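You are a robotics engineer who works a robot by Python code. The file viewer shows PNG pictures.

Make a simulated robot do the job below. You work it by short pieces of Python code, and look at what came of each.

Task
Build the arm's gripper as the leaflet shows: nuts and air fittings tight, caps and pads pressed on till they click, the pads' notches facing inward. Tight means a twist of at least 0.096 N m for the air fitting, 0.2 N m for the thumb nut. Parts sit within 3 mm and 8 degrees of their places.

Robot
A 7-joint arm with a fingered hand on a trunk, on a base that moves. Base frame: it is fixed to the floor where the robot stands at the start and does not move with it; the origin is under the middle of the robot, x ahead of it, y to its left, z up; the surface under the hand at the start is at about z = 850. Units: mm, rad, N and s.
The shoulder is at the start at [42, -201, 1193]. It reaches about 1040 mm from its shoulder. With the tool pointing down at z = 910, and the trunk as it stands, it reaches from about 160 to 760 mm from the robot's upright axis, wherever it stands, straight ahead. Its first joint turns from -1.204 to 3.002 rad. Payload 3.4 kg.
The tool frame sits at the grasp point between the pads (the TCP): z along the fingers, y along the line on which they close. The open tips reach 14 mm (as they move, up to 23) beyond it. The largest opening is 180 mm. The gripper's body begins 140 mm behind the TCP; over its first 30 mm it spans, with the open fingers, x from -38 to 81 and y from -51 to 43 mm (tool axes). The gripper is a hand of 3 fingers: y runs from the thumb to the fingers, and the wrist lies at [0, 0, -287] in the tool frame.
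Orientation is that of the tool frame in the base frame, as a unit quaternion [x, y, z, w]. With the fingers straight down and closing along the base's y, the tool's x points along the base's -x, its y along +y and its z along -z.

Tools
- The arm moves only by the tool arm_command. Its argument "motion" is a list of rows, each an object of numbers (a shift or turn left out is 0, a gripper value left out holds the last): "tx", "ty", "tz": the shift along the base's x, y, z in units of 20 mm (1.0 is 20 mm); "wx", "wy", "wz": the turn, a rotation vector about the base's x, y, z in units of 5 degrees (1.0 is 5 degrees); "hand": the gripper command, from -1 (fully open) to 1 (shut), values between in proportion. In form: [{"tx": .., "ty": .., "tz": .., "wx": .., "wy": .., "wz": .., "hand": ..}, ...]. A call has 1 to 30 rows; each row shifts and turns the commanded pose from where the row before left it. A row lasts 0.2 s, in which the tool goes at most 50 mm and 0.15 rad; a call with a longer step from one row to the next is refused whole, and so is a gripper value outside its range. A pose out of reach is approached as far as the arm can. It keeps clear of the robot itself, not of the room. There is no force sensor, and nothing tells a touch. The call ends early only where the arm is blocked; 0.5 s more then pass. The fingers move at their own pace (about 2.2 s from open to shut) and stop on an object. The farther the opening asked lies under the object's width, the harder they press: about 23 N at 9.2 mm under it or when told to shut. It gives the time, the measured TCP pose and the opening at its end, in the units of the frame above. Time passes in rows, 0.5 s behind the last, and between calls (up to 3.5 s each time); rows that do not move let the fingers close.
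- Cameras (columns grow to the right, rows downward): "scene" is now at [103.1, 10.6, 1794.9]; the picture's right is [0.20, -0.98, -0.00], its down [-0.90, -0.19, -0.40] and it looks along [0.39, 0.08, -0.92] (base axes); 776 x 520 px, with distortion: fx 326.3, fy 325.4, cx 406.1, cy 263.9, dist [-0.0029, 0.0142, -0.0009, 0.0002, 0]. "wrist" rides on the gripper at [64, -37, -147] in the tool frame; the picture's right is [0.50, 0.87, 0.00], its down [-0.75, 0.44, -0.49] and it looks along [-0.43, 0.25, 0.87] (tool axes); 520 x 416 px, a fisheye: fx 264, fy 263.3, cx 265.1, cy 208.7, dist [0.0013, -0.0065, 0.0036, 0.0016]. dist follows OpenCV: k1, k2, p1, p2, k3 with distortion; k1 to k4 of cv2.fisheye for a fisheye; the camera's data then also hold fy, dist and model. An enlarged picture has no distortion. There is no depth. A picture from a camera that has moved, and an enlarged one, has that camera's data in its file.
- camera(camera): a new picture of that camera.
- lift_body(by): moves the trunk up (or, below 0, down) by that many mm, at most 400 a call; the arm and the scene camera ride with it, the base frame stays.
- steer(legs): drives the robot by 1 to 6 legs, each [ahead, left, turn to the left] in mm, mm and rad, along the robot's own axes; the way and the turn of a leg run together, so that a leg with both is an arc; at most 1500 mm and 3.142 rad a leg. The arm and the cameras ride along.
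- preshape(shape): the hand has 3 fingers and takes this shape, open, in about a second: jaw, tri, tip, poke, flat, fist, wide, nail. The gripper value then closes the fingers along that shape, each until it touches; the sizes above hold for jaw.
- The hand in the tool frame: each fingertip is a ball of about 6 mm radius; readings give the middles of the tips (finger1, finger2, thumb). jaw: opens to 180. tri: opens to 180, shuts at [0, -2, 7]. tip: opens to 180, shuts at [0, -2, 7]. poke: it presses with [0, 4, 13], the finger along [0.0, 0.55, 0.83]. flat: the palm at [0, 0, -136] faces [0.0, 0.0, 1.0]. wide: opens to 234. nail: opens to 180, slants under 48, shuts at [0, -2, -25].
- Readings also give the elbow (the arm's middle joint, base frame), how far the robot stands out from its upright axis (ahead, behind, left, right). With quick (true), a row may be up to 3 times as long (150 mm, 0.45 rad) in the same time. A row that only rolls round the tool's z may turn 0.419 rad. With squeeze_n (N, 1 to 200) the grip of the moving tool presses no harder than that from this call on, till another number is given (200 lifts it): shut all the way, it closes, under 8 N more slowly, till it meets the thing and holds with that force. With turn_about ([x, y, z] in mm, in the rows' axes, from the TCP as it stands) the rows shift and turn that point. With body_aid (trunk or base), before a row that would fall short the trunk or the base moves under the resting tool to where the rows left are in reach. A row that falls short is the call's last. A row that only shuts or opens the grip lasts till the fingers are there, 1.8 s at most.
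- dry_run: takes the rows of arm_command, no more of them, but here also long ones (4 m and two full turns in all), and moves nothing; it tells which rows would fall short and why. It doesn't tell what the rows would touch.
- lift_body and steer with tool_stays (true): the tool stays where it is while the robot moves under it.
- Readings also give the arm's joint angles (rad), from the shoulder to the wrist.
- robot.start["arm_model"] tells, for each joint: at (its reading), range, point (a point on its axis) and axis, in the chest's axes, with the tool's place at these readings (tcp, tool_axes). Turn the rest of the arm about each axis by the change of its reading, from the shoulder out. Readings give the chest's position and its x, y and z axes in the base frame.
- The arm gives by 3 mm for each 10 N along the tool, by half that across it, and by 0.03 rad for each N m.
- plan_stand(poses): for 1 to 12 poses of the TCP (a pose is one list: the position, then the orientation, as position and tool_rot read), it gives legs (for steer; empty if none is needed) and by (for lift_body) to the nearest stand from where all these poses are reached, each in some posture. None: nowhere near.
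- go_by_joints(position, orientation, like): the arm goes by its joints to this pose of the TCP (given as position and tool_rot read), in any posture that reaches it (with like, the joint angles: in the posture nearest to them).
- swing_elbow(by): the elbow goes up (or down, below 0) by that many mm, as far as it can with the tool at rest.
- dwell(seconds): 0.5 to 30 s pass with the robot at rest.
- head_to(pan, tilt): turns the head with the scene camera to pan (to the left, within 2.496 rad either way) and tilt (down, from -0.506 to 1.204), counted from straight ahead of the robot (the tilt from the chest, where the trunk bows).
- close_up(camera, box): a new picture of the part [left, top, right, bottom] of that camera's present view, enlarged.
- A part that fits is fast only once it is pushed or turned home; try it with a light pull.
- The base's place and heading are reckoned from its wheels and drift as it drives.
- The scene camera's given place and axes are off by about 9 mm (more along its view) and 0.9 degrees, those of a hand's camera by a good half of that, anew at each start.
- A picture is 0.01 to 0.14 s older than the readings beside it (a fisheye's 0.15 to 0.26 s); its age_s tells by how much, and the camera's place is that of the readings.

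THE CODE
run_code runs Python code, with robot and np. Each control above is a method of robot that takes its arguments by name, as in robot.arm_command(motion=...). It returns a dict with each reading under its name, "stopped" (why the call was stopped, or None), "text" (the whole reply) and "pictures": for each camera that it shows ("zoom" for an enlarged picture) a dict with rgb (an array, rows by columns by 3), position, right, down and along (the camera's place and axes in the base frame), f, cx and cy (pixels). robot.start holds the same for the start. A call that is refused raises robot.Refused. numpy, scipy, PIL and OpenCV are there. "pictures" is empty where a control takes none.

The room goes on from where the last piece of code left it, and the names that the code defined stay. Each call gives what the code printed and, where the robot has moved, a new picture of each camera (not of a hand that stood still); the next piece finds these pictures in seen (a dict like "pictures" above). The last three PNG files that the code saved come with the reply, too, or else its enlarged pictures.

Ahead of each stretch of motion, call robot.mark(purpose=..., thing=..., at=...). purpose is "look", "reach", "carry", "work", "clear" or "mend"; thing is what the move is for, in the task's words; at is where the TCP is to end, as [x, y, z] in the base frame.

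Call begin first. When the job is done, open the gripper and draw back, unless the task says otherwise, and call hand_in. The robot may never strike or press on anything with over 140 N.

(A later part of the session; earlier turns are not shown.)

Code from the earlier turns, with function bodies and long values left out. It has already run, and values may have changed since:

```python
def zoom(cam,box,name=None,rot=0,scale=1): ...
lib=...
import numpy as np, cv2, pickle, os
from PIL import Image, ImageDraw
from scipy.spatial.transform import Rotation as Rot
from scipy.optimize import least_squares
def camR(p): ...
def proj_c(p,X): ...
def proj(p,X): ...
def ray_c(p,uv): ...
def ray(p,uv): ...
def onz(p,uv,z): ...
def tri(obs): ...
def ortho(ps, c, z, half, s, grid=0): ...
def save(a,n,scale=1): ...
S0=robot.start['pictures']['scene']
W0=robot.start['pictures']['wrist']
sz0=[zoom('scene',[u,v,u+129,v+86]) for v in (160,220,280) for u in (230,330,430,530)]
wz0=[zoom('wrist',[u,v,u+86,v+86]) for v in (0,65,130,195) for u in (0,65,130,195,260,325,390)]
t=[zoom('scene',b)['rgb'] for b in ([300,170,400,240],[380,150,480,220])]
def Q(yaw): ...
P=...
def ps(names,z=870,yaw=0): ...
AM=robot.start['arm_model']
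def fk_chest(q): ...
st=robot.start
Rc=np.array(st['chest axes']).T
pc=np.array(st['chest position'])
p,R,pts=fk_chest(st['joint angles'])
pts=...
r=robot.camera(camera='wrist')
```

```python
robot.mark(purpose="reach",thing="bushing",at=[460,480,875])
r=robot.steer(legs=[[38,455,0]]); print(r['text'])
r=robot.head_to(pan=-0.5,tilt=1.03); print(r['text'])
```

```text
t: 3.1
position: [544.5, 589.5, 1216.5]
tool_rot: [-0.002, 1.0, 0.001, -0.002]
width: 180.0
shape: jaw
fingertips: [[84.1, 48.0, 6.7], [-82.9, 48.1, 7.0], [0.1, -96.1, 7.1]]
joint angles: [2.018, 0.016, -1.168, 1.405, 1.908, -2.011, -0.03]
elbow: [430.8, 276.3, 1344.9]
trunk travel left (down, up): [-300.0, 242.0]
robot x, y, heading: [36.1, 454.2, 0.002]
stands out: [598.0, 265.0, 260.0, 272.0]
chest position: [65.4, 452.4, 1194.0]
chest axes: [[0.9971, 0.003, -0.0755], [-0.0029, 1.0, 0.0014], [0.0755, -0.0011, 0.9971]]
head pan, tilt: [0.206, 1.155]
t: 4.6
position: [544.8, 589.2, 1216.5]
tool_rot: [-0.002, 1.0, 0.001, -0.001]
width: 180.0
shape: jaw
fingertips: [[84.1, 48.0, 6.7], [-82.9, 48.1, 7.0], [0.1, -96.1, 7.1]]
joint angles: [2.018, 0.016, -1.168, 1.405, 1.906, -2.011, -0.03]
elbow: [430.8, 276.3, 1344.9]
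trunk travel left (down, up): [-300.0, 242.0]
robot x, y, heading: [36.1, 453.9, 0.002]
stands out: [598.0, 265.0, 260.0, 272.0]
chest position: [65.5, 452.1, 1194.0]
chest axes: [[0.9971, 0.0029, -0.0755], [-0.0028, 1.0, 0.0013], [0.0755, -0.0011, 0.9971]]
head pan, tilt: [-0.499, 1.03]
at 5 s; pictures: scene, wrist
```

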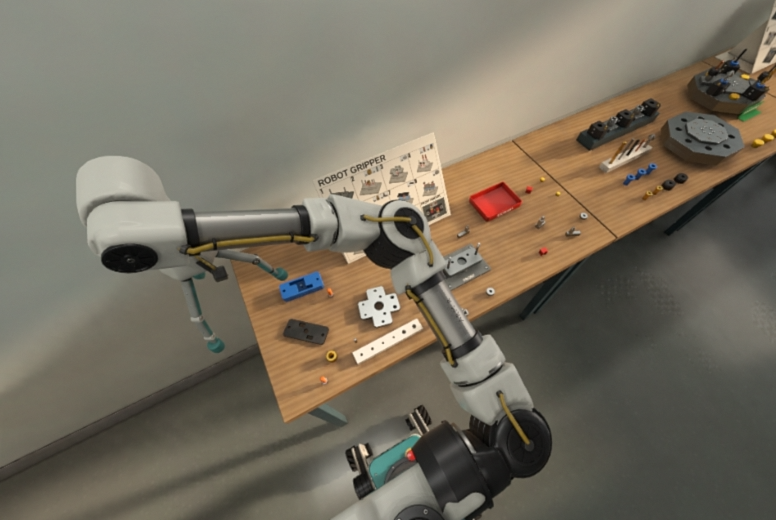

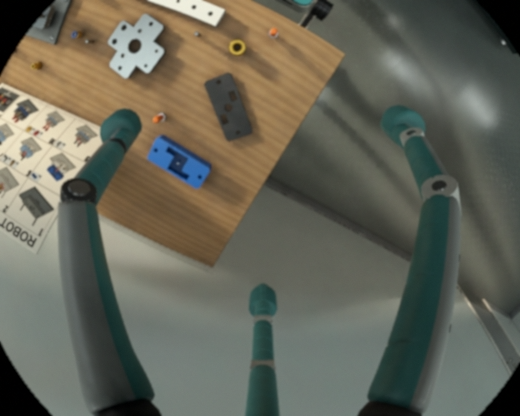

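```python
lib2=r'''
VIEWS=globals().get('VIEWS',[])
ST={}
def strip(r): return {k:v for k,v in r.items() if k!='pictures'}
def zoom_at(cam,full,X,px=None):
    uv=proj(full,np.array(X,float)); h,w=full['rgb'].shape[:2]
    bw,bh=((86,86) if cam=='wrist' else (129,86)) if px is None else px
    u=int(round(np.clip(uv[0]-bw/2,0,w-bw))); v=int(round(np.clip(uv[1]-bh/2,0,h-bh)))
    return zoom(cam,[u,v,u+bw,v+bh])
def snap(pts=(),spts=(),tag=''):
    w=robot.camera(camera='wrist')['pictures']['wrist']
    V=dict(id=len(VIEWS),tag=tag,st=dict(ST),w=w,wz=[],sz=[],stand=STAND)
    for X in pts:
        uv=proj(w,np.array(X,float))
        if 0<uv[0]<520 and 0<uv[1]<416: V['wz'].append(zoom_at('wrist',w,X))
    if len(spts):
        s=robot.camera(camera='scene')['pictures']['scene']; V['s']=s
        for X in spts: V['sz'].append(zoom_at('scene',s,X))
    VIEWS.append(V); return V
def grid_pts(x0,x1,y0,y1,z,d): return [(x,y,z) for x in np.arange(x0,x1+1e-6,d) for y in np.arange(y0,y1+1e-6,d)]
def tiles(V,x0,x1,y0,y1,z=860,step=60):
    # wrist zoom tiles that cover a bench patch
    uv=proj(V['w'],np.array(grid_pts(x0,x1,y0,y1,z,5))); uv=uv[(uv[:,0]>0)&(uv[:,0]<520)&(uv[:,1]>0)&(uv[:,1]<416)]
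    for c in sorted(set(map(tuple,(uv//step).astype(int)))):
        u=int(np.clip(c[0]*step+step/2-43,0,520-86)); v=int(np.clip(c[1]*step+step/2-43,0,416-86))
        V['wz'].append(zoom('wrist',[u,v,u+86,v+86]))
'''
open('lib2.py','w').write(lib2); exec(lib2)
VIEWS.append(dict(id=0,tag='start',st=strip(robot.start),w=W0,wz=wz0,s=S0,sz=sz0,stand=0))
STAND=1; ST=strip(r)
V=snap(spts=[(450,450,850),(600,500,850),(720,480,850),(540,290,850),(430,280,850),(540,-15,880)])
tiles(V,380,770,100,600); print(len(V['wz']))
save(ortho(V['wz'],(570,350),850,(220,260),2.2,50),'a.png')
zoom('scene',[345,135,455,205],'b.png',scale=1.6)
zoom('wrist',[0,80,110,250],'c.png',rot=2,scale=2)
```

```text
19
at 5 s; pictures: a.png, b.png, c.png
```

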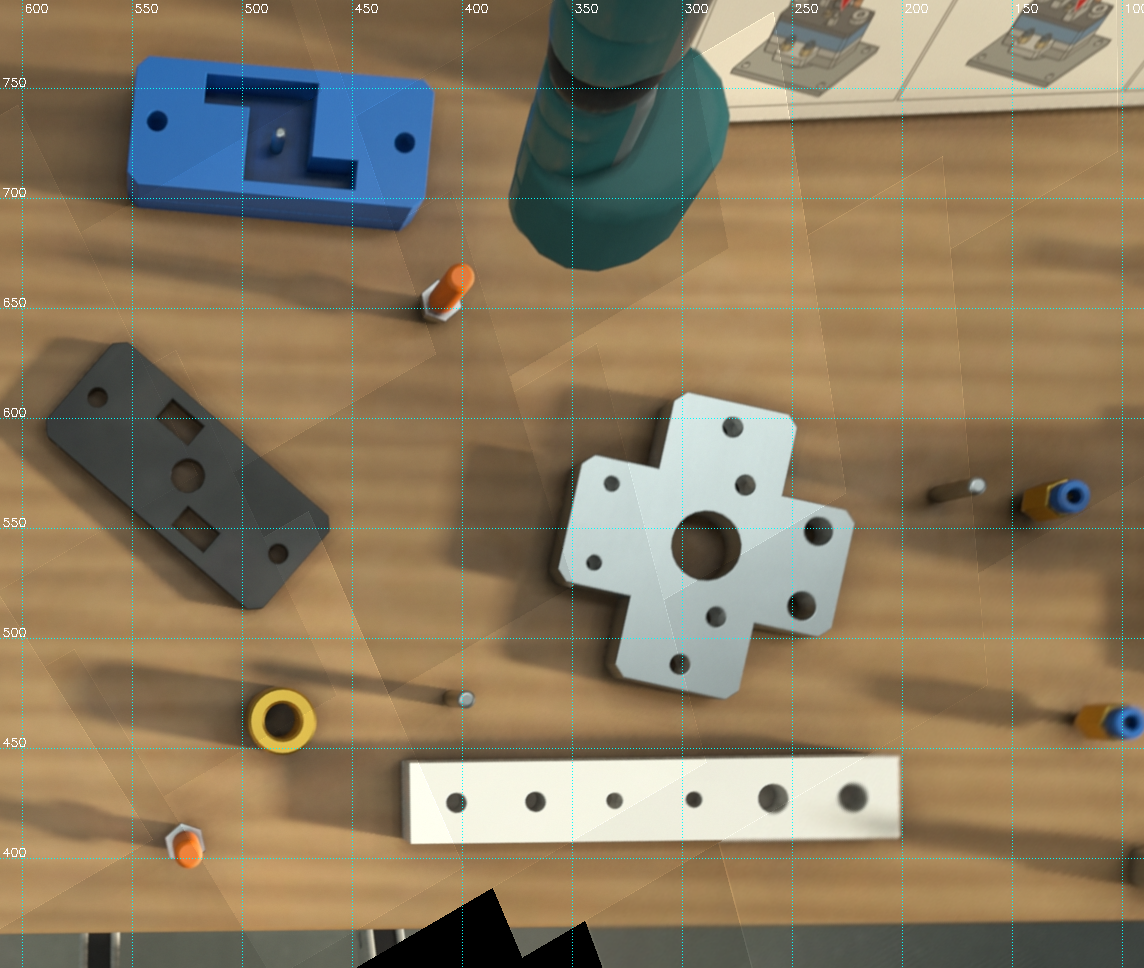

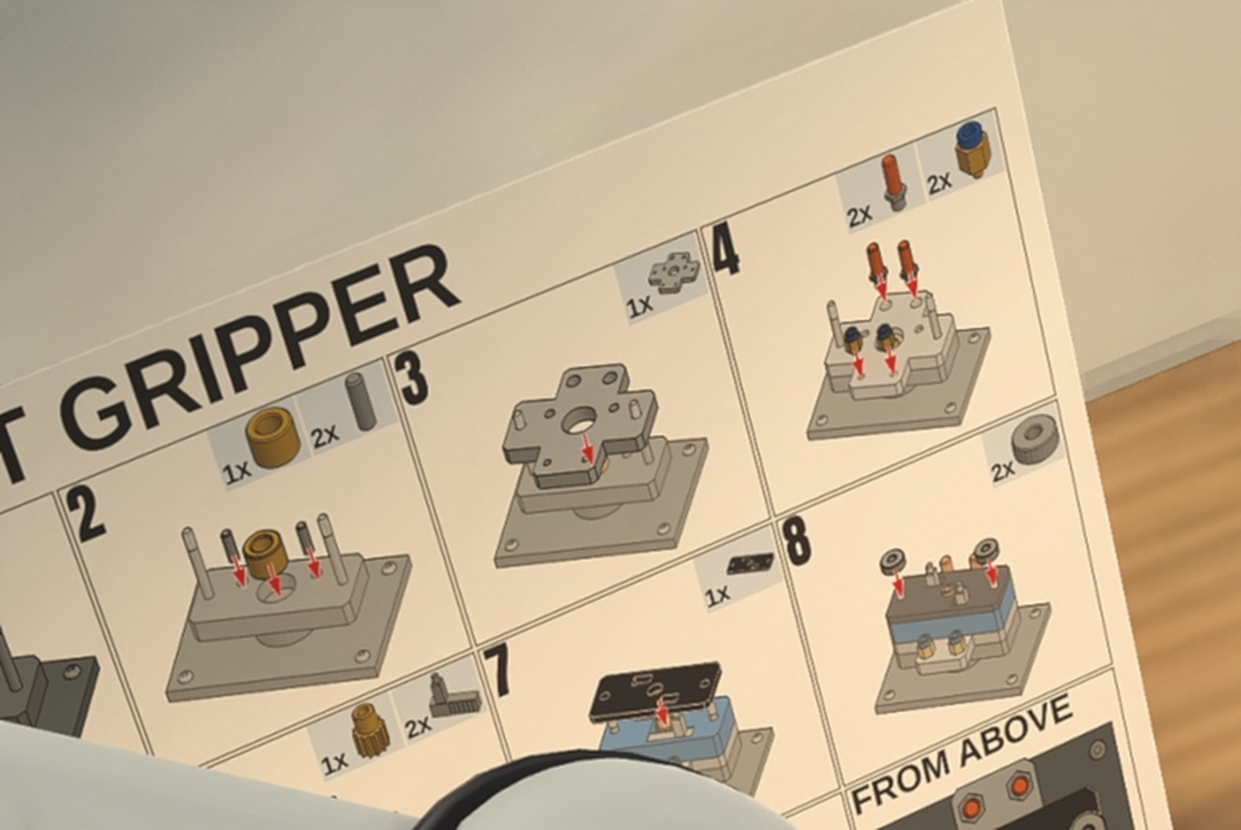

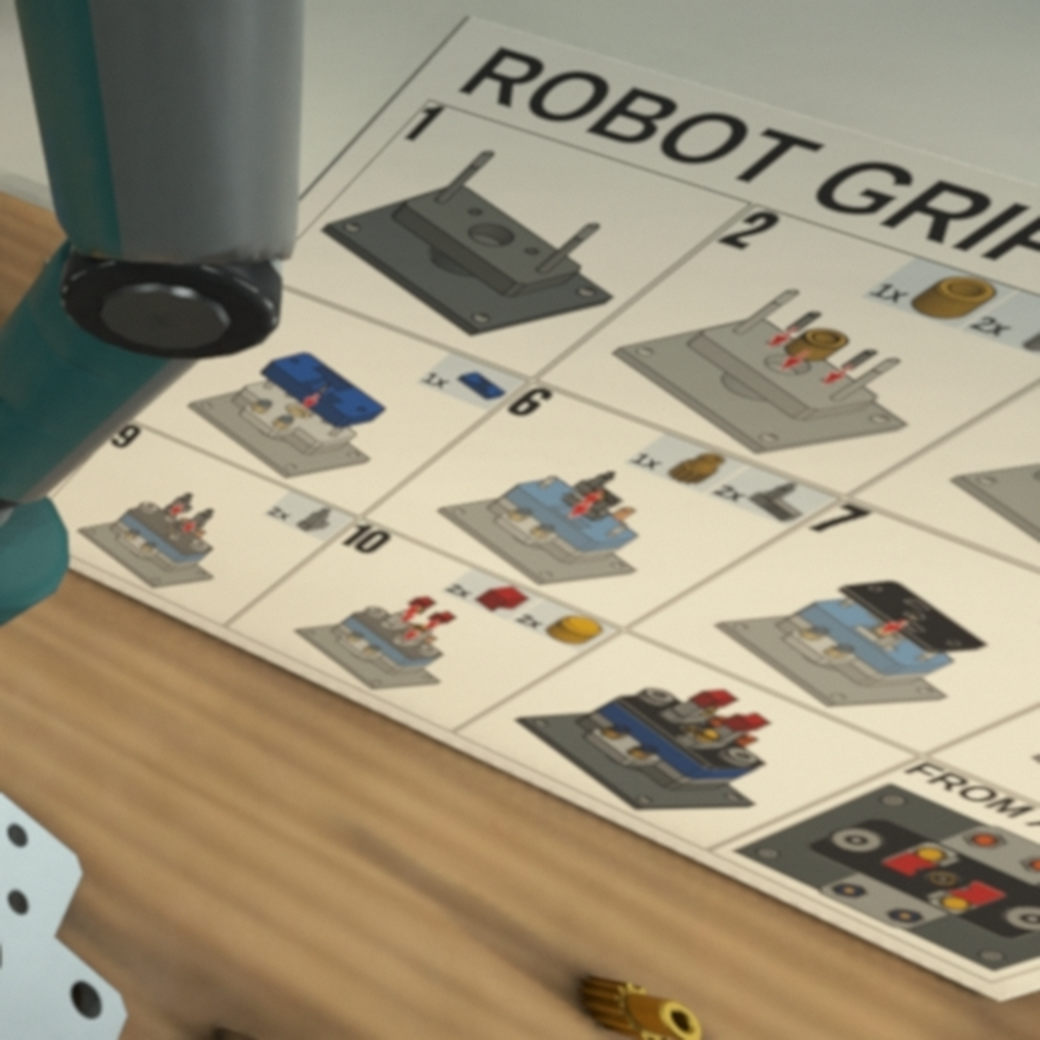

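```python
lib3=r'''
def RY(yaw): return Rot.from_euler('z',yaw,degrees=True)*Rot.from_quat([0,1,0,0])
def cur():
    return np.array(ST['position'],float), rot_now()
def rot_now():
    return Rot.from_quat(ST['tool_rot'])
def yaw_of(R):
    M=(R*Rot.from_quat([0,1,0,0]).inv()).as_matrix(); return np.degrees(np.arctan2(M[1,0]-M[0,1],M[0,0]+M[1,1]))
def hv(w): return float(np.clip(1-w/90.,-1,1))
def brief(r):
    R=Rot.from_quat(r['tool_rot']); zt=R.as_matrix()[:,2]
    print('t',r['t'],'pos',r['position'],'yaw %.1f'%yaw_of(R),'lean(mrad) %.0f %.0f'%(zt[0]*1e3,zt[1]*1e3),'w',r['width'],'q',r['joint angles'],'stopped',r['stopped'])
def send(rows,**kw):
    global ST
    for i in range(0,len(rows),30):
        r=robot.arm_command(motion=rows[i:i+30],**kw); ST=strip(r); LOG.append(ST); brief(r)
        if r['stopped']: print(r['text']); break
    return r
def mkrow(d,w=(0,0,0),h=None):
    row=dict(tx=float(d[0]/20),ty=float(d[1]/20),tz=float(d[2]/20),wx=float(np.degrees(w[0])/5),wy=float(np.degrees(w[1])/5),wz=float(np.degrees(w[2])/5))
    if h is not None: row['hand']=h
    return row
def plan(wps,yaw=None,v=40,width=None,vend=None,rnd=25,ywin=(0,1),hat=0,acc=12,level=True,vstart=None,dyaw=None):
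    # a rounded polyline from the measured pose through wps; yaw turns over the part ywin of the way
    p0,R0=cur(); y0=yaw_of(R0)
    if dyaw is None: dyaw=0 if yaw is None else (yaw-y0+180)%360-180
    pts=[p0]+[np.array(w,float) for w in wps]
    dense=[pts[0]]
    for i in range(1,len(pts)):
        a,b=pts[i-1],pts[i]
        if i<len(pts)-1:
            c=pts[i+1]; la,lc=np.linalg.norm(b-a),np.linalg.norm(c-b); rr=min(rnd,la/2,lc/2)
            s=b+(a-b)/max(la,1e-9)*rr; e=b+(c-b)/max(lc,1e-9)*rr
            dense+=list(np.linspace(dense[-1],s,60)[1:])
            for t in np.linspace(0,1,30)[1:]: dense.append((1-t)**2*s+2*t*(1-t)*b+t*t*e)
        else: dense+=list(np.linspace(dense[-1],b,60)[1:])
    dense=np.array(dense); s=np.r_[0,np.cumsum(np.linalg.norm(np.diff(dense,axis=0),axis=1))]; L=s[-1]
    u=s/L if L>1e-6 else np.linspace(0,1,len(s))
    f=np.clip((u-ywin[0])/(ywin[1]-ywin[0]),0,1); yw=dyaw*f
    m=np.r_[0,np.cumsum(np.maximum(np.diff(s),np.abs(np.diff(yw))*v/8.2))]+np.arange(len(s))*1e-9; M=m[-1]
    ve=vend or acc/2; vs=vstart or acc/2
    n=1
    while True:
        k=np.arange(n); sp=np.minimum(np.minimum(vs+acc*k,ve+acc*(n-1-k)),v)
        if sp.sum()>=M: break
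        n+=1
    mm=np.r_[0,np.cumsum(sp)]/sp.sum()*M
    Pp=np.stack([np.interp(mm,m,dense[:,j]) for j in range(3)],1); Y=np.interp(mm,m,yw)
    tilt=(R0*RY(y0).inv()).as_rotvec()
    Rs=[Rot.from_rotvec(tilt*((1-mm[i]/M) if level else 1))*RY(y0+Y[i]) for i in range(n+1)]
    return [mkrow(Pp[i+1]-Pp[i],(Rs[i+1]*Rs[i].inv()).as_rotvec(),hv(width) if (width is not None and mm[i+1]/M>=hat) else None) for i in range(n)]
def go(wps,squeeze=None,**kw):
    rows=plan(wps,**kw)
    return send(rows,**({} if squeeze is None else dict(squeeze_n=squeeze)))
'''
open('lib3.py','w').write(lib3); keep=ST; exec(lib3); LOG=[]
rows=plan([(490,520,1070)],yaw=-45,width=110); print(len(rows),robot.dry_run(motion=rows)['text'])
r=send(rows)
V=snap(); tiles(V,380,770,100,600); print(len(V['wz']))
print(r['pictures']['wrist']['position'],V['w']['position'],ST['fingertips'])
```

```text
9 every row is in reach
fingertips at the last pose, as now bent (base frame): [[464.0, 615.0, 1064.0], [581.0, 497.0, 1064.0], [421.0, 454.0, 1064.0]]
t 7.8 pos [488.1, 522.0, 1071.8] yaw -45.2 lean(mrad) -1 -2 w 109.6 q [2.075, 0.319, -1.545, 1.976, 2.012, -1.56, 0.88] stopped None
26
Traceback (most recent call last):
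  File "code9", line 61, in <module>
    print(r['pictures']['wrist']['position'],V['w']['position'],ST['fingertips'])
          ~~~~~~~~~~~~~^^^^^^^^^
KeyError: 'wrist'
at 8 s; pictures: scene, wrist, 127_zoom.png, 128_zoom.png, 129_zoom.png
```

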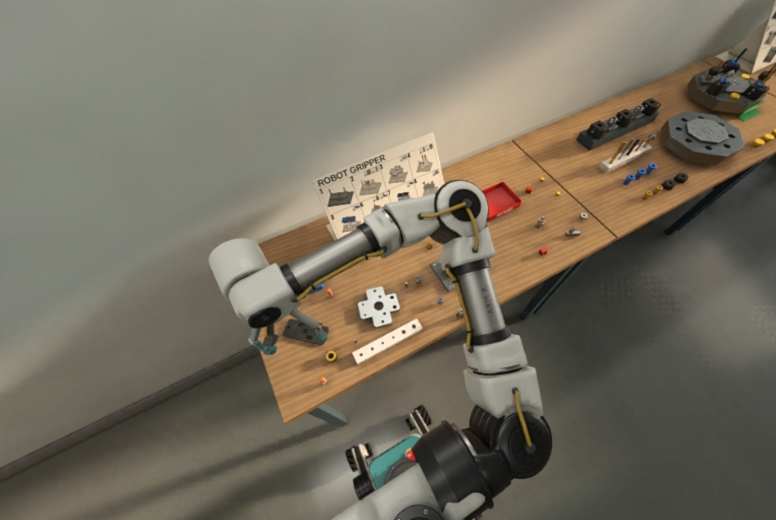

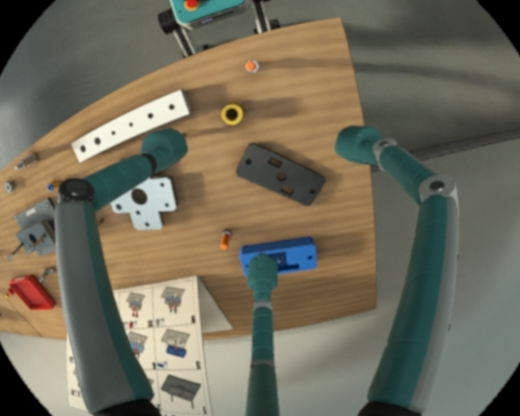

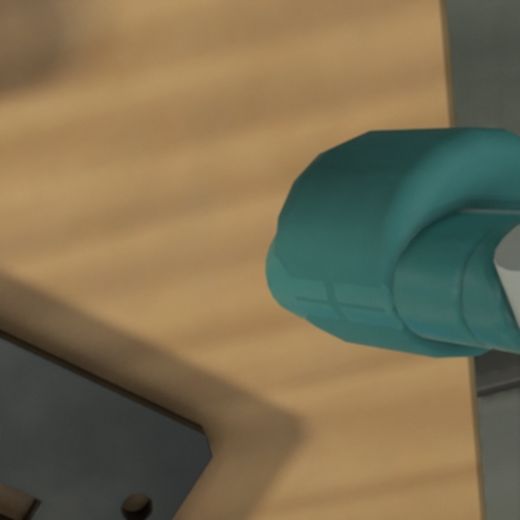

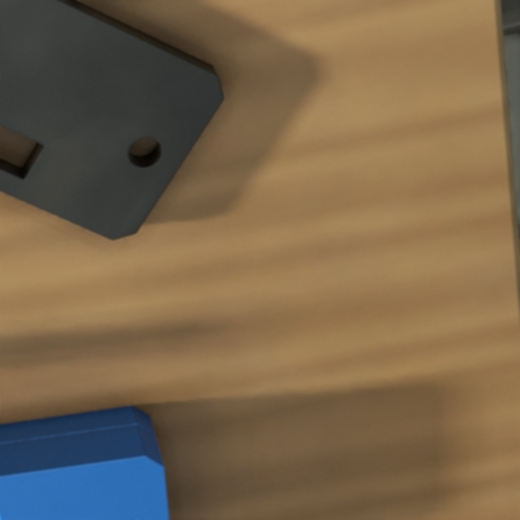

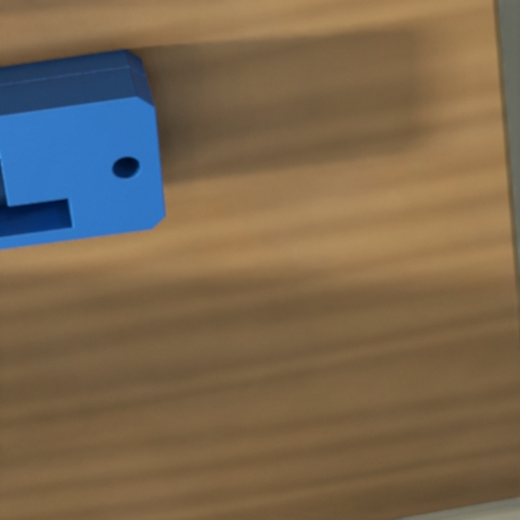

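```python
print(V['w']['position'],ST['fingertips'],r['pictures'].keys())
r=go([(461,481,940)],yaw=-90,width=50)
V=snap(spts=[(461,481,900),(540,290,850)]); tiles(V,380,770,100,600); print(len(V['wz']),ST['fingertips'])
save(ortho(V['wz'],(530,400),860,(150,200),3,50),'a.png')
zoom('wrist',[170,130,350,310],'b.png',scale=1.5)
save(V['sz'][0]['rgb'],'c.png')
```

```text
[ 418.7  540.7 1218.1] [[52.9, 30.0, 7.4], [-52.9, 29.3, 6.8], [-0.2, -61.1, 7.3]] dict_keys([])
t 10.0 pos [460.6, 480.3, 941.1] yaw -90.0 lean(mrad) 1 -1 w 49.3 q [2.009, 0.41, -1.812, 2.236, 1.785, -1.304, 1.758] stopped None
38 [[26.9, 15.7, 6.4], [-27.0, 16.0, 7.2], [0.1, -31.0, 7.2]]
at 10 s; pictures: scene, wrist, a.png, b.png, c.png
```

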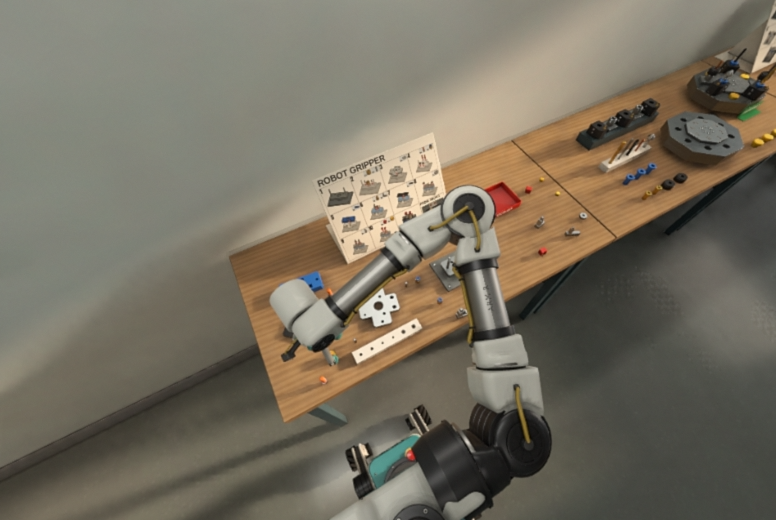

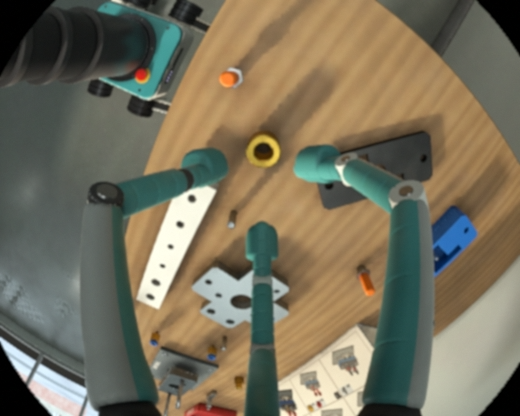

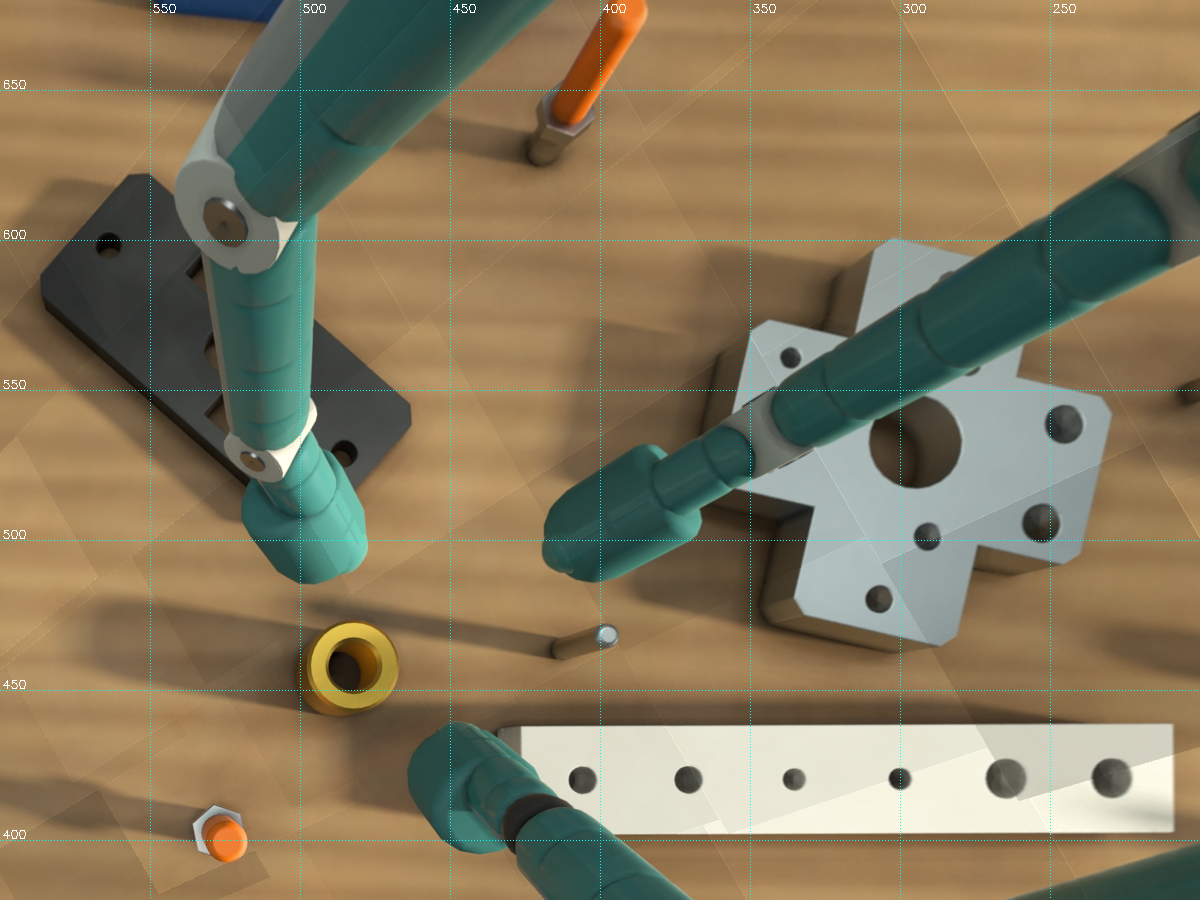

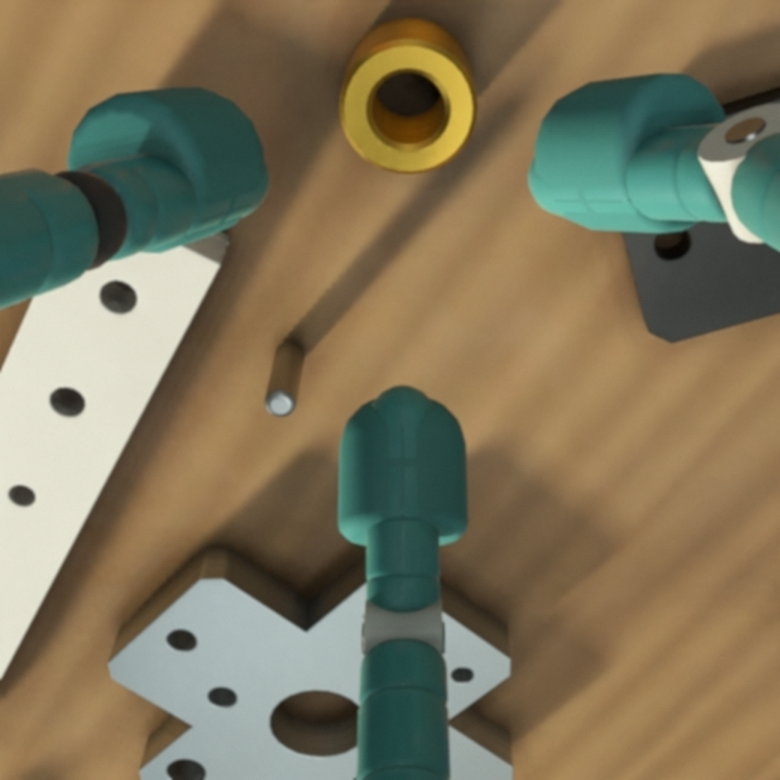

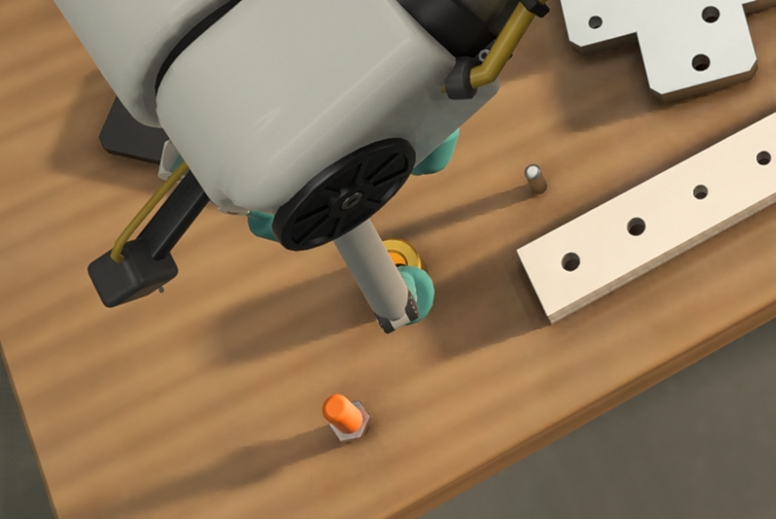

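```python
lib4=r'''
from scipy.ndimage import map_coordinates, gaussian_filter
CAL=globals().get('CAL',np.zeros(6))   # wrist camera: shift (cam axes), rotvec (cam axes)
def fix(p,cal=None,dv=None):
    cal=CAL if cal is None else cal
    R=camR(p); q=dict(p); q['position']=np.array(p['position'])+R@cal[:3]; R2=R@Rot.from_rotvec(cal[3:6]).as_matrix()
    if dv is not None:
        Rv=Rot.from_rotvec(dv[3:6]).as_matrix(); q['position']=q['position']+dv[:3]; R2=Rv@R2
    q['right'],q['down'],q['along']=R2.T; return q
def best_tile(ps,X):
    best=None
    for p in ps:
        uv=proj(p,np.array(X,float)); h,w=p['rgb'].shape[:2]; m=min(uv[0],w-uv[0],uv[1],h-uv[1])
        if best is None or m>best[0]: best=(m,p)
    return best
def order(ps,X):
    def m(p):
        uv=proj(p,np.array(X,float)); h,w=p['rgb'].shape[:2]; return min(uv[0],w-uv[0],uv[1],h-uv[1])
    return sorted(ps,key=m)[-4:]
def circ(ps,c,r,search=3.,rtol=.12,sign=0,arc=None,s=None,band=None):
    # horizontal circle of about radius r near c (at height c[2]); returns centre, radius, rms, share of inliers, patch
    s=s or (16 if r<8 else 8); half=r*(1+rtol)+search+2
    im=ortho(order(ps,c),c,c[2],half,s); H=im.shape[0]; half2=half
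    g=gaussian_filter(im.astype(float),(s*.12,s*.12,0))
    def samp(x,y): return np.stack([map_coordinates(g[...,k],[(c[0]+half-x)*s-.5,(c[1]+half-y)*s-.5],order=1,mode='nearest') for k in range(3)],-1)
    an=np.radians(np.arange(0,360,5.) if arc is None else np.arange(arc[0],arc[1],4.)); ca,sa=np.cos(an),np.sin(an)
    def sc(d):
        return np.linalg.norm(d,axis=-1) if sign==0 else sign*d.sum(-1)/1.732
    best=(-1e9,); o=np.arange(-search,search+.01,max(.25,search/14)); X,Y=np.meshgrid(c[0]+o,c[1]+o,indexing='ij')
    for rr in r*(1+np.linspace(-rtol,rtol,7 if rtol>0 else 1)):
        d=samp(X[...,None]+(rr+.35)*ca,Y[...,None]+(rr+.35)*sa)-samp(X[...,None]+(rr-.35)*ca,Y[...,None]+(rr-.35)*sa)
        v=sc(d); S=(np.sign(v)*np.sqrt(np.abs(v))).mean(-1); i=np.unravel_index(S.argmax(),S.shape)
        if S[i]>best[0]: best=(S[i],X[i],Y[i],rr)
    x=np.array(best[1:])
    for it,b in enumerate((band or .7,band or .45)):
        t=np.arange(-b,b+.001,.02)
        R_=x[2]+t; d=samp(x[0]+(R_[None]+.1)*ca[:,None],x[1]+(R_[None]+.1)*sa[:,None])-samp(x[0]+(R_[None]-.1)*ca[:,None],x[1]+(R_[None]-.1)*sa[:,None])
        v=sc(d); k=v.argmax(1); mx=v.max(1); ok=(k>0)&(k<len(t)-1)&(mx>.25*np.median(mx))&(mx>1.)
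        if ok.sum()<8: return None
        E=np.stack([x[0]+R_[k]*ca,x[1]+R_[k]*sa],1)[ok]
        f=(lambda z:np.hypot(E[:,0]-z[0],E[:,1]-z[1])-(z[2] if rtol>0 else r))
        x=least_squares(f,x,loss='cauchy',f_scale=.08).x
    e=f(x); inl=np.abs(e)<.2
    vis=im.copy()
    for p in E[inl]: vis[int((c[0]+half-p[0])*s),int((c[1]+half-p[1])*s)]=(0,255,0)
    for p in E[~inl]: vis[int((c[0]+half-p[0])*s),int((c[1]+half-p[1])*s)]=(255,0,255)
    cv2.drawMarker(vis,(int((c[1]+half-x[1])*s),int((c[0]+half-x[0])*s)),(255,0,0),0,8)
    return dict(c=np.array([x[0],x[1],c[2]]),r=x[2],rms=float(np.sqrt(np.mean(e[inl]**2))) if inl.any() else 9,inl=inl.sum()/len(an),vis=vis,score=best[0],E=E[inl])
def sheet(ims,labels=None,size=150,cols=10):
    out=[]
    for i,im in enumerate(ims):
        im=cv2.resize(np.ascontiguousarray(im),(size,size),interpolation=cv2.INTER_AREA if im.shape[0]>size else cv2.INTER_CUBIC)
        if labels: cv2.putText(im,labels[i],(2,12),0,.42,(255,255,0),1)
        out.append(im)
    cols=min(cols,len(out))
    while len(out)%cols: out.append(np.zeros((size,size,3),np.uint8))
    return np.vstack([np.hstack(out[i:i+cols]) for i in range(0,len(out),cols)])
def toz(C,X,z): X=np.array(X,float); return C+(X-C)*(z-C[2])/(X[2]-C[2])
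'''
open('lib4.py','w').write(lib4); exec(lib4)
C1=VIEWS[1]['w']['position']
def g1(u,v,z): return toz(C1,[790-v/2.2,610-u/2.2,850],z)
F={}
for n,(u,v,r_) in dict(b1=(456,802,4.4),b2=(535,801,4.4),b3=(614,800,3.5),b4=(694,799,3.5),b5=(773,798,6.5),b6=(852,797,6.5)).items(): F[n]=np.r_[g1(u,v,866),r_]
for n,(u,v,r_) in dict(pc=(706,545,15.3),ps1=(732,427,4.5),ps2=(680,663,4.5),pd1=(745,484,4.5),pd2=(716,616,4.5),pf1=(611,483,3.4),pf2=(594,562,3.4),po1=(818,531,6.3),po2=(801,605,6.3)).items(): F[n]=np.r_[g1(u,v,862),r_]
for n,(u,v,r_) in dict(c1=(97,397,4.5),c2=(278,553,4.5),cc=(188,475,7.5)).items(): F[n]=np.r_[g1(u,v,856),r_]
for n,(u,v,r_) in dict(h1=(157,121,4.5),h2=(404,143,4.5)).items(): F[n]=np.r_[g1(u,v,874),r_]
OBS={}
def observe(vids,names,search=3.,minin=.75,show='a.png',**kw):
    ims=[];lab=[]
    for vi in vids:
        V=VIEWS[vi]; ps=[fix(p,dv=V.get('dv')) for p in V['wz']]
        for n in names:
            f=F[n]; m,p=best_tile(ps,f[:3])
            if m<10: continue
            o=circ(ps,f[:3],f[3],search=search,sign=SIGN.get(n,0),**kw)
            if o is None: continue
            good=o['inl']>minin
            if good:
                d=(o['c']-p['position']); OBS[vi,n]=dict(d=camR(p).T@d/np.linalg.norm(d),ang=o['r']/np.linalg.norm(d),inl=o['inl'])
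            else: OBS.pop((vi,n),None)
            ims.append(o['vis']); lab.append('%d %s %.2f%s'%(vi,n,o['inl'],'' if good else ' X'))
    if show and ims: save(sheet(ims,lab,size=130,cols=12),show)
SIGN={n:1 for n in F if n[0] in 'bph'}
observe([0,1,2,3],list(F),search=9)
zoom('scene',[335,175,425,255],'b.png',scale=2)
zoom('scene',[380,160,470,240],'c.png',scale=2)
```

```text
at 10 s; pictures: a.png, b.png, c.png
```

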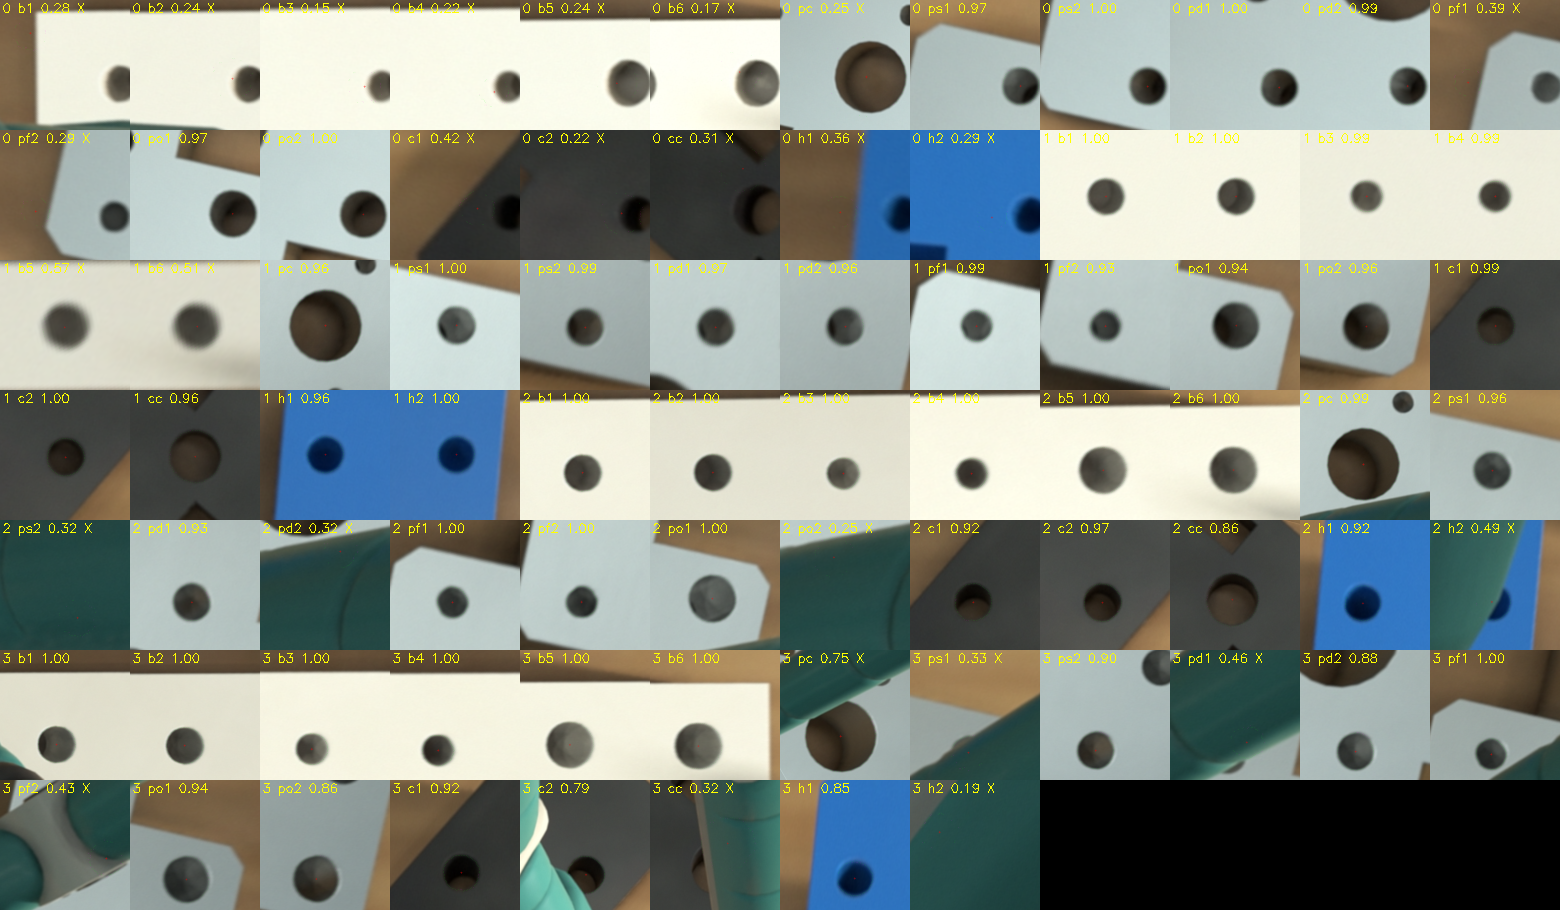

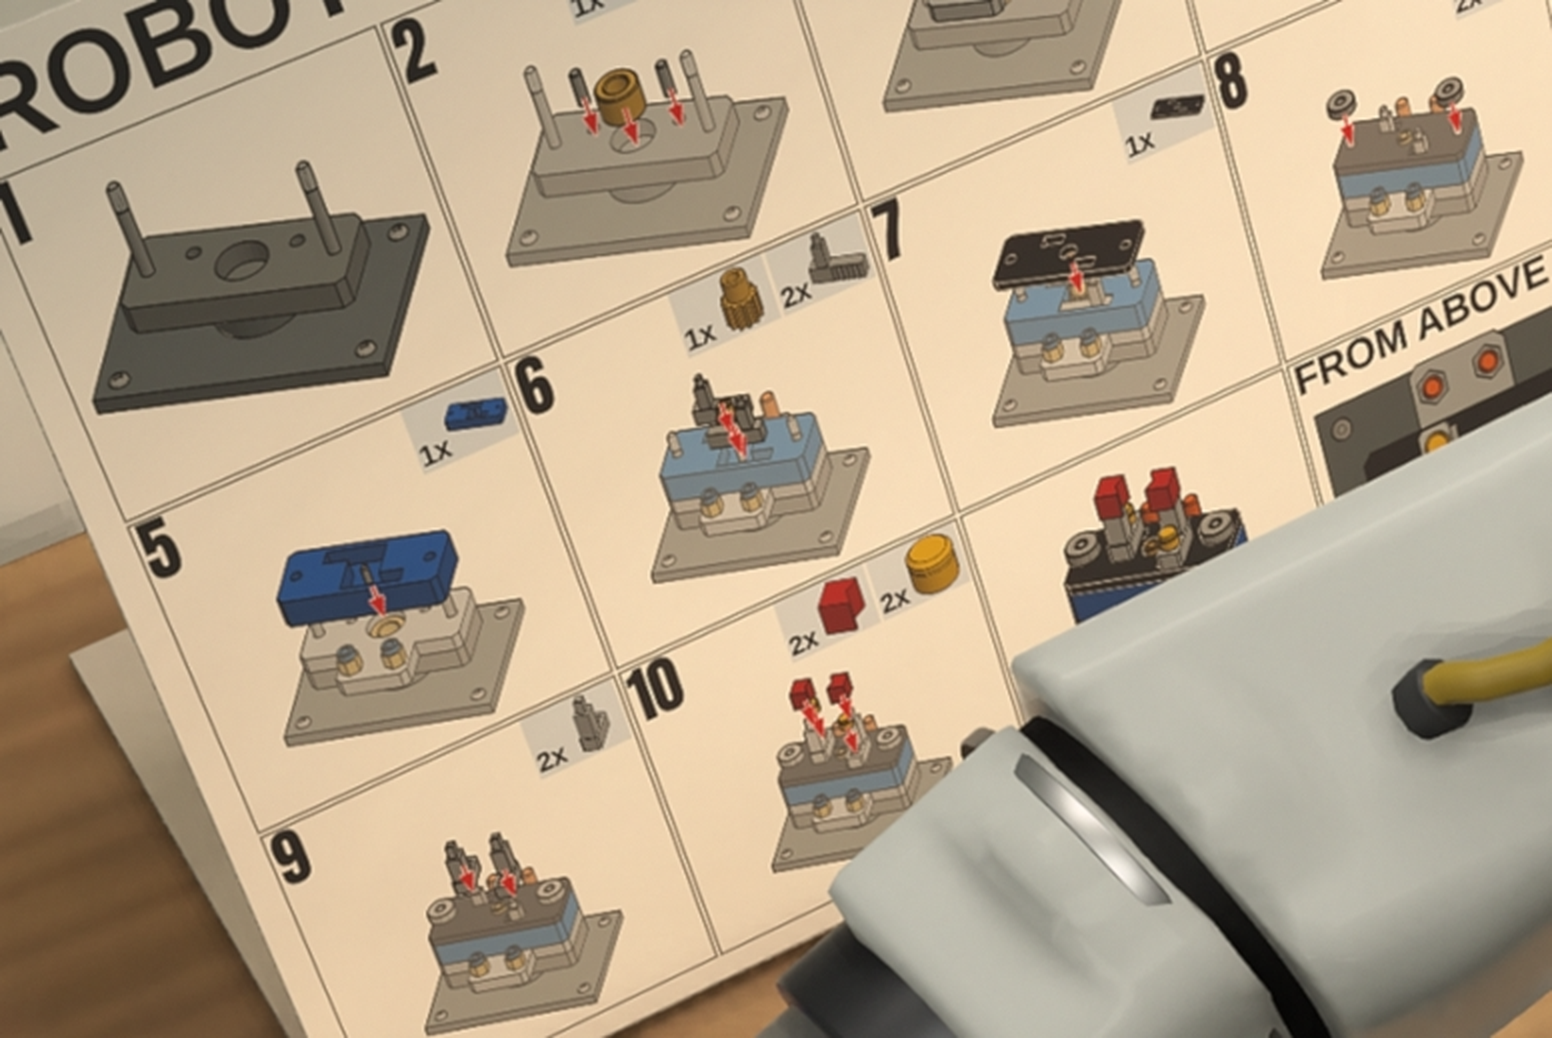

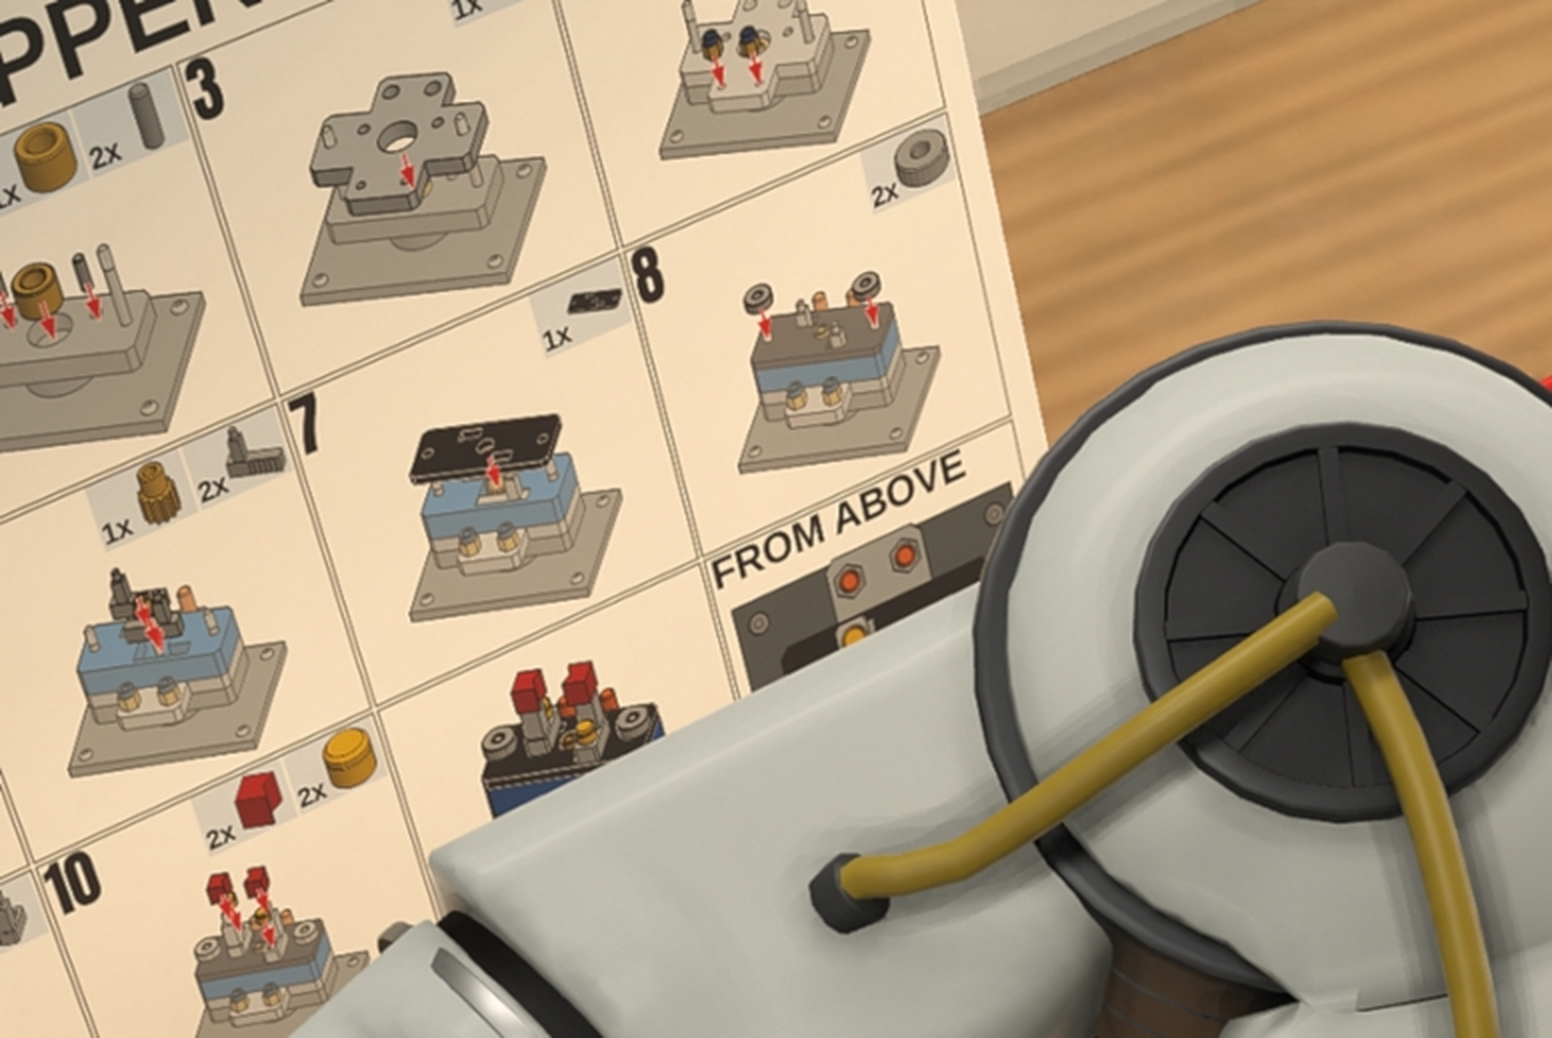

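```python
lib5=r'''
GROUP=globals().get('GROUP',{})
def ba(vids=None,sp=.3,sr=1.0e-3,sa=4e-4,verbose=True,extra=None,fixcal=False):
    global CAL
    keys=[k for k in OBS if (vids is None or k[0] in vids) and k[1] in F]
    cnt={}
    for v,n in keys: cnt[n]=cnt.get(n,0)+1
    names=sorted(cnt); vs=sorted({k[0] for k in keys}); gs=sorted({GROUP.get(n,n) for n in names})
    stands=sorted({VIEWS[v]['stand'] for v in vs}-{STAND})
    zg=[np.mean([F[n][2] for n in names if GROUP.get(n,n)==g]) for g in gs]
    x0=np.r_[CAL,np.zeros(6*len(vs)),np.zeros(3*len(stands)),np.ravel([F[n][:2] for n in names]),zg]
    o1=6+6*len(vs); o2=o1+3*len(stands); o3=o2+2*len(names)
    iv=np.array([vs.index(k[0]) for k in keys]); iN=np.array([names.index(k[1]) for k in keys]); ig=np.array([gs.index(GROUP.get(n,n)) for n in names])
    D=np.array([OBS[k]['d'] for k in keys]); W=np.array([OBS[k].get('w',1.) for k in keys])
    R0=np.array([camR(VIEWS[v]['w']) for v in vs]); C0=np.array([VIEWS[v]['w']['position'] for v in vs]); cal0=CAL.copy()
    def unpack(x):
        dv=x[6:o1].reshape(-1,6).copy(); C=C0+R0@x[:3]; R=R0@Rot.from_rotvec(x[3:6]).as_matrix()
        for i,v in enumerate(vs):
            s=VIEWS[v]['stand']
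            if s!=STAND:
                t=x[o1+3*stands.index(s):][:3]; q=C[i]-[500,0,0]; dv[i,:2]+=t[:2]+t[2]*np.array([-q[1],q[0]]); dv[i,5]+=t[2]
        C=C+dv[:,:3]; R=Rot.from_rotvec(dv[:,3:]).as_matrix()@R
        X=np.c_[x[o2:o3].reshape(-1,2),x[o3:][ig]]; return C,R,X,dv
    def err(x):
        C,R,X,dv=unpack(x); d=np.einsum('nij,ni->nj',R[iv],X[iN]-C[iv]); L=np.linalg.norm(d,axis=1,keepdims=True); return d/L-D,L
    def f(x):
        e,L=err(x); e=e/sa*W[:,None]; n=np.linalg.norm(e,axis=1,keepdims=True); e=e/np.sqrt(np.sqrt(1+(n/2)**2))
        dv=x[6:o1].reshape(-1,6)
        pr=[x[:3]/4,x[3:6]/.008] if not fixcal else [(x[:3]-cal0[:3])/1e-3,(x[3:6]-cal0[3:])/1e-6]
        return np.concatenate([e.ravel(),(dv[:,:3]/sp).ravel(),(dv[:,3:]/sr).ravel(),(x[o1:o2].reshape(-1,3)/[30,30,.03]).ravel(),(x[o3:]-zg)/20]+pr+([extra(x[:6])] if extra else []))
    s=least_squares(f,x0,x_scale='jac'); x=s.x; CAL=x[:6].copy(); C,R,X,dv=unpack(x)
    cov=np.linalg.pinv(s.jac.T@s.jac); sd=np.sqrt(np.diag(cov)); e,L=err(x); en=np.linalg.norm(e,axis=1)
    for i,v in enumerate(vs): VIEWS[v]['dv']=dv[i]
    for i,n in enumerate(names):
        m=iN==i; rr=np.array([OBS[k]['ang'] for k in keys])[m]*L[m,0]; F[n]=np.r_[X[i],np.average(rr,weights=1/L[m,0]**2)]
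    if verbose:
        print('CAL',CAL[:3],CAL[3:]*1e3,'sd',sd[:3],sd[3:6]*1e3,'rms mrad %.2f'%(np.sqrt(np.mean(en**2))*1e3))
        for i,v in enumerate(vs[-verbose:] if verbose is not True else vs): i=vs.index(v); print(' view',v,'n',(iv==i).sum(),x[6+6*i:9+6*i],x[9+6*i:12+6*i]*1e3,'rms mm %.2f'%np.sqrt(np.mean((en*L[:,0])[iv==i]**2)))
        if stands: print(' stands',stands,x[o1:o2])
        print(' z',{g:(round(x[o3+i],2),round(sd[o3+i],2)) for i,g in enumerate(gs)})
    return {k:(en[i]*L[i,0]) for i,k in enumerate(keys)}
'''
open('lib5.py','w').write(lib5); exec(lib5)
GROUP={n:n[0] for n in F}
e=ba()
for n in F: print(n,F[n])
observe([0,1,2,3],list(F),search=2)
e=ba()
print({k:round(v,2) for k,v in e.items() if v>.3})
```

```text
CAL [ 1.87 -2.36 -1.79] [-1.99 -0.92 11.35] sd [0.79 1.95 3.25] [1.67 4.02 6.16] rms mrad 0.25
 view 0 n 6 [-0.    0.    0.04] [ 0.11 -0.08  0.  ] rms mm 0.06
 view 1 n 18 [-0.17  0.18  0.17] [ 0.33  0.76 -1.69] rms mm 0.17
 view 2 n 16 [ 0.14 -0.44 -0.38] [-0.16 -0.43 -3.16] rms mm 0.08
 view 3 n 14 [0.03 0.26 0.17] [-0.24  0.56  4.68] rms mm 0.09
 stands [0] [-1.03  8.83  0.  ]
 z {'b': (np.float64(860.07), np.float64(3.85)), 'c': (np.float64(855.56), np.float64(3.82)), 'h': (np.float64(873.88), np.float64(3.87)), 'p': (np.float64(859.41), np.float64(3.86))}
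b1 [420.27 409.31 860.07   4.58]
b2 [420.27 374.02 860.07   4.58]
b3 [420.26 338.72 860.07   3.66]
b4 [420.2  303.44 860.07   3.59]
b5 [420.16 268.02 860.07   6.68]
b6 [420.13 232.71 860.07   6.65]
pc [533.26 296.43 859.41  15.54]
ps1 [585.94 284.03 859.41   4.58]
ps2 [480.46 308.99 859.41   4.53]
pd1 [560.   278.79 859.41   4.55]
pd2 [501.36 292.63 859.41   4.55]
pf1 [561.7  338.12 859.41   3.5 ]
pf2 [526.54 346.5  859.41   3.47]
po1 [538.95 246.56 859.41   6.44]
po2 [505.76 254.46 859.41   6.39]
c1 [603.9  567.18 855.56   4.52]
c2 [532.21 486.98 855.56   4.56]
cc [567.92 527.05 855.56   7.77]
h1 [718.84 539.02 873.88   4.32]
h2 [707.81 432.11 873.88   4.39]
CAL [ 2.4  -3.06 -1.66] [-4.51 -0.81 11.12] sd [0.65 1.9  3.24] [1.25 3.69 6.13] rms mrad 0.23
 view 0 n 12 [-0.    0.    0.08] [ 0.65 -0.19  0.  ] rms mm 0.11
 view 1 n 18 [-0.19  0.17  0.26] [ 0.14  0.55 -2.57] rms mm 0.12
 view 2 n 16 [ 0.17 -0.45 -0.65] [ 0.06 -0.48 -3.03] rms mm 0.09
 view 3 n 14 [0.02 0.27 0.31] [-0.09  1.1   5.44] rms mm 0.09
 stands [0] [-0.93  9.7   0.  ]
 z {'b': (np.float64(862.23), np.float64(3.78)), 'c': (np.float64(855.04), np.float64(3.79)), 'h': (np.float64(873.57), np.float64(3.81)), 'p': (np.float64(860.67), np.float64(3.78))}
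{}
at 10 s; pictures: a.png
```

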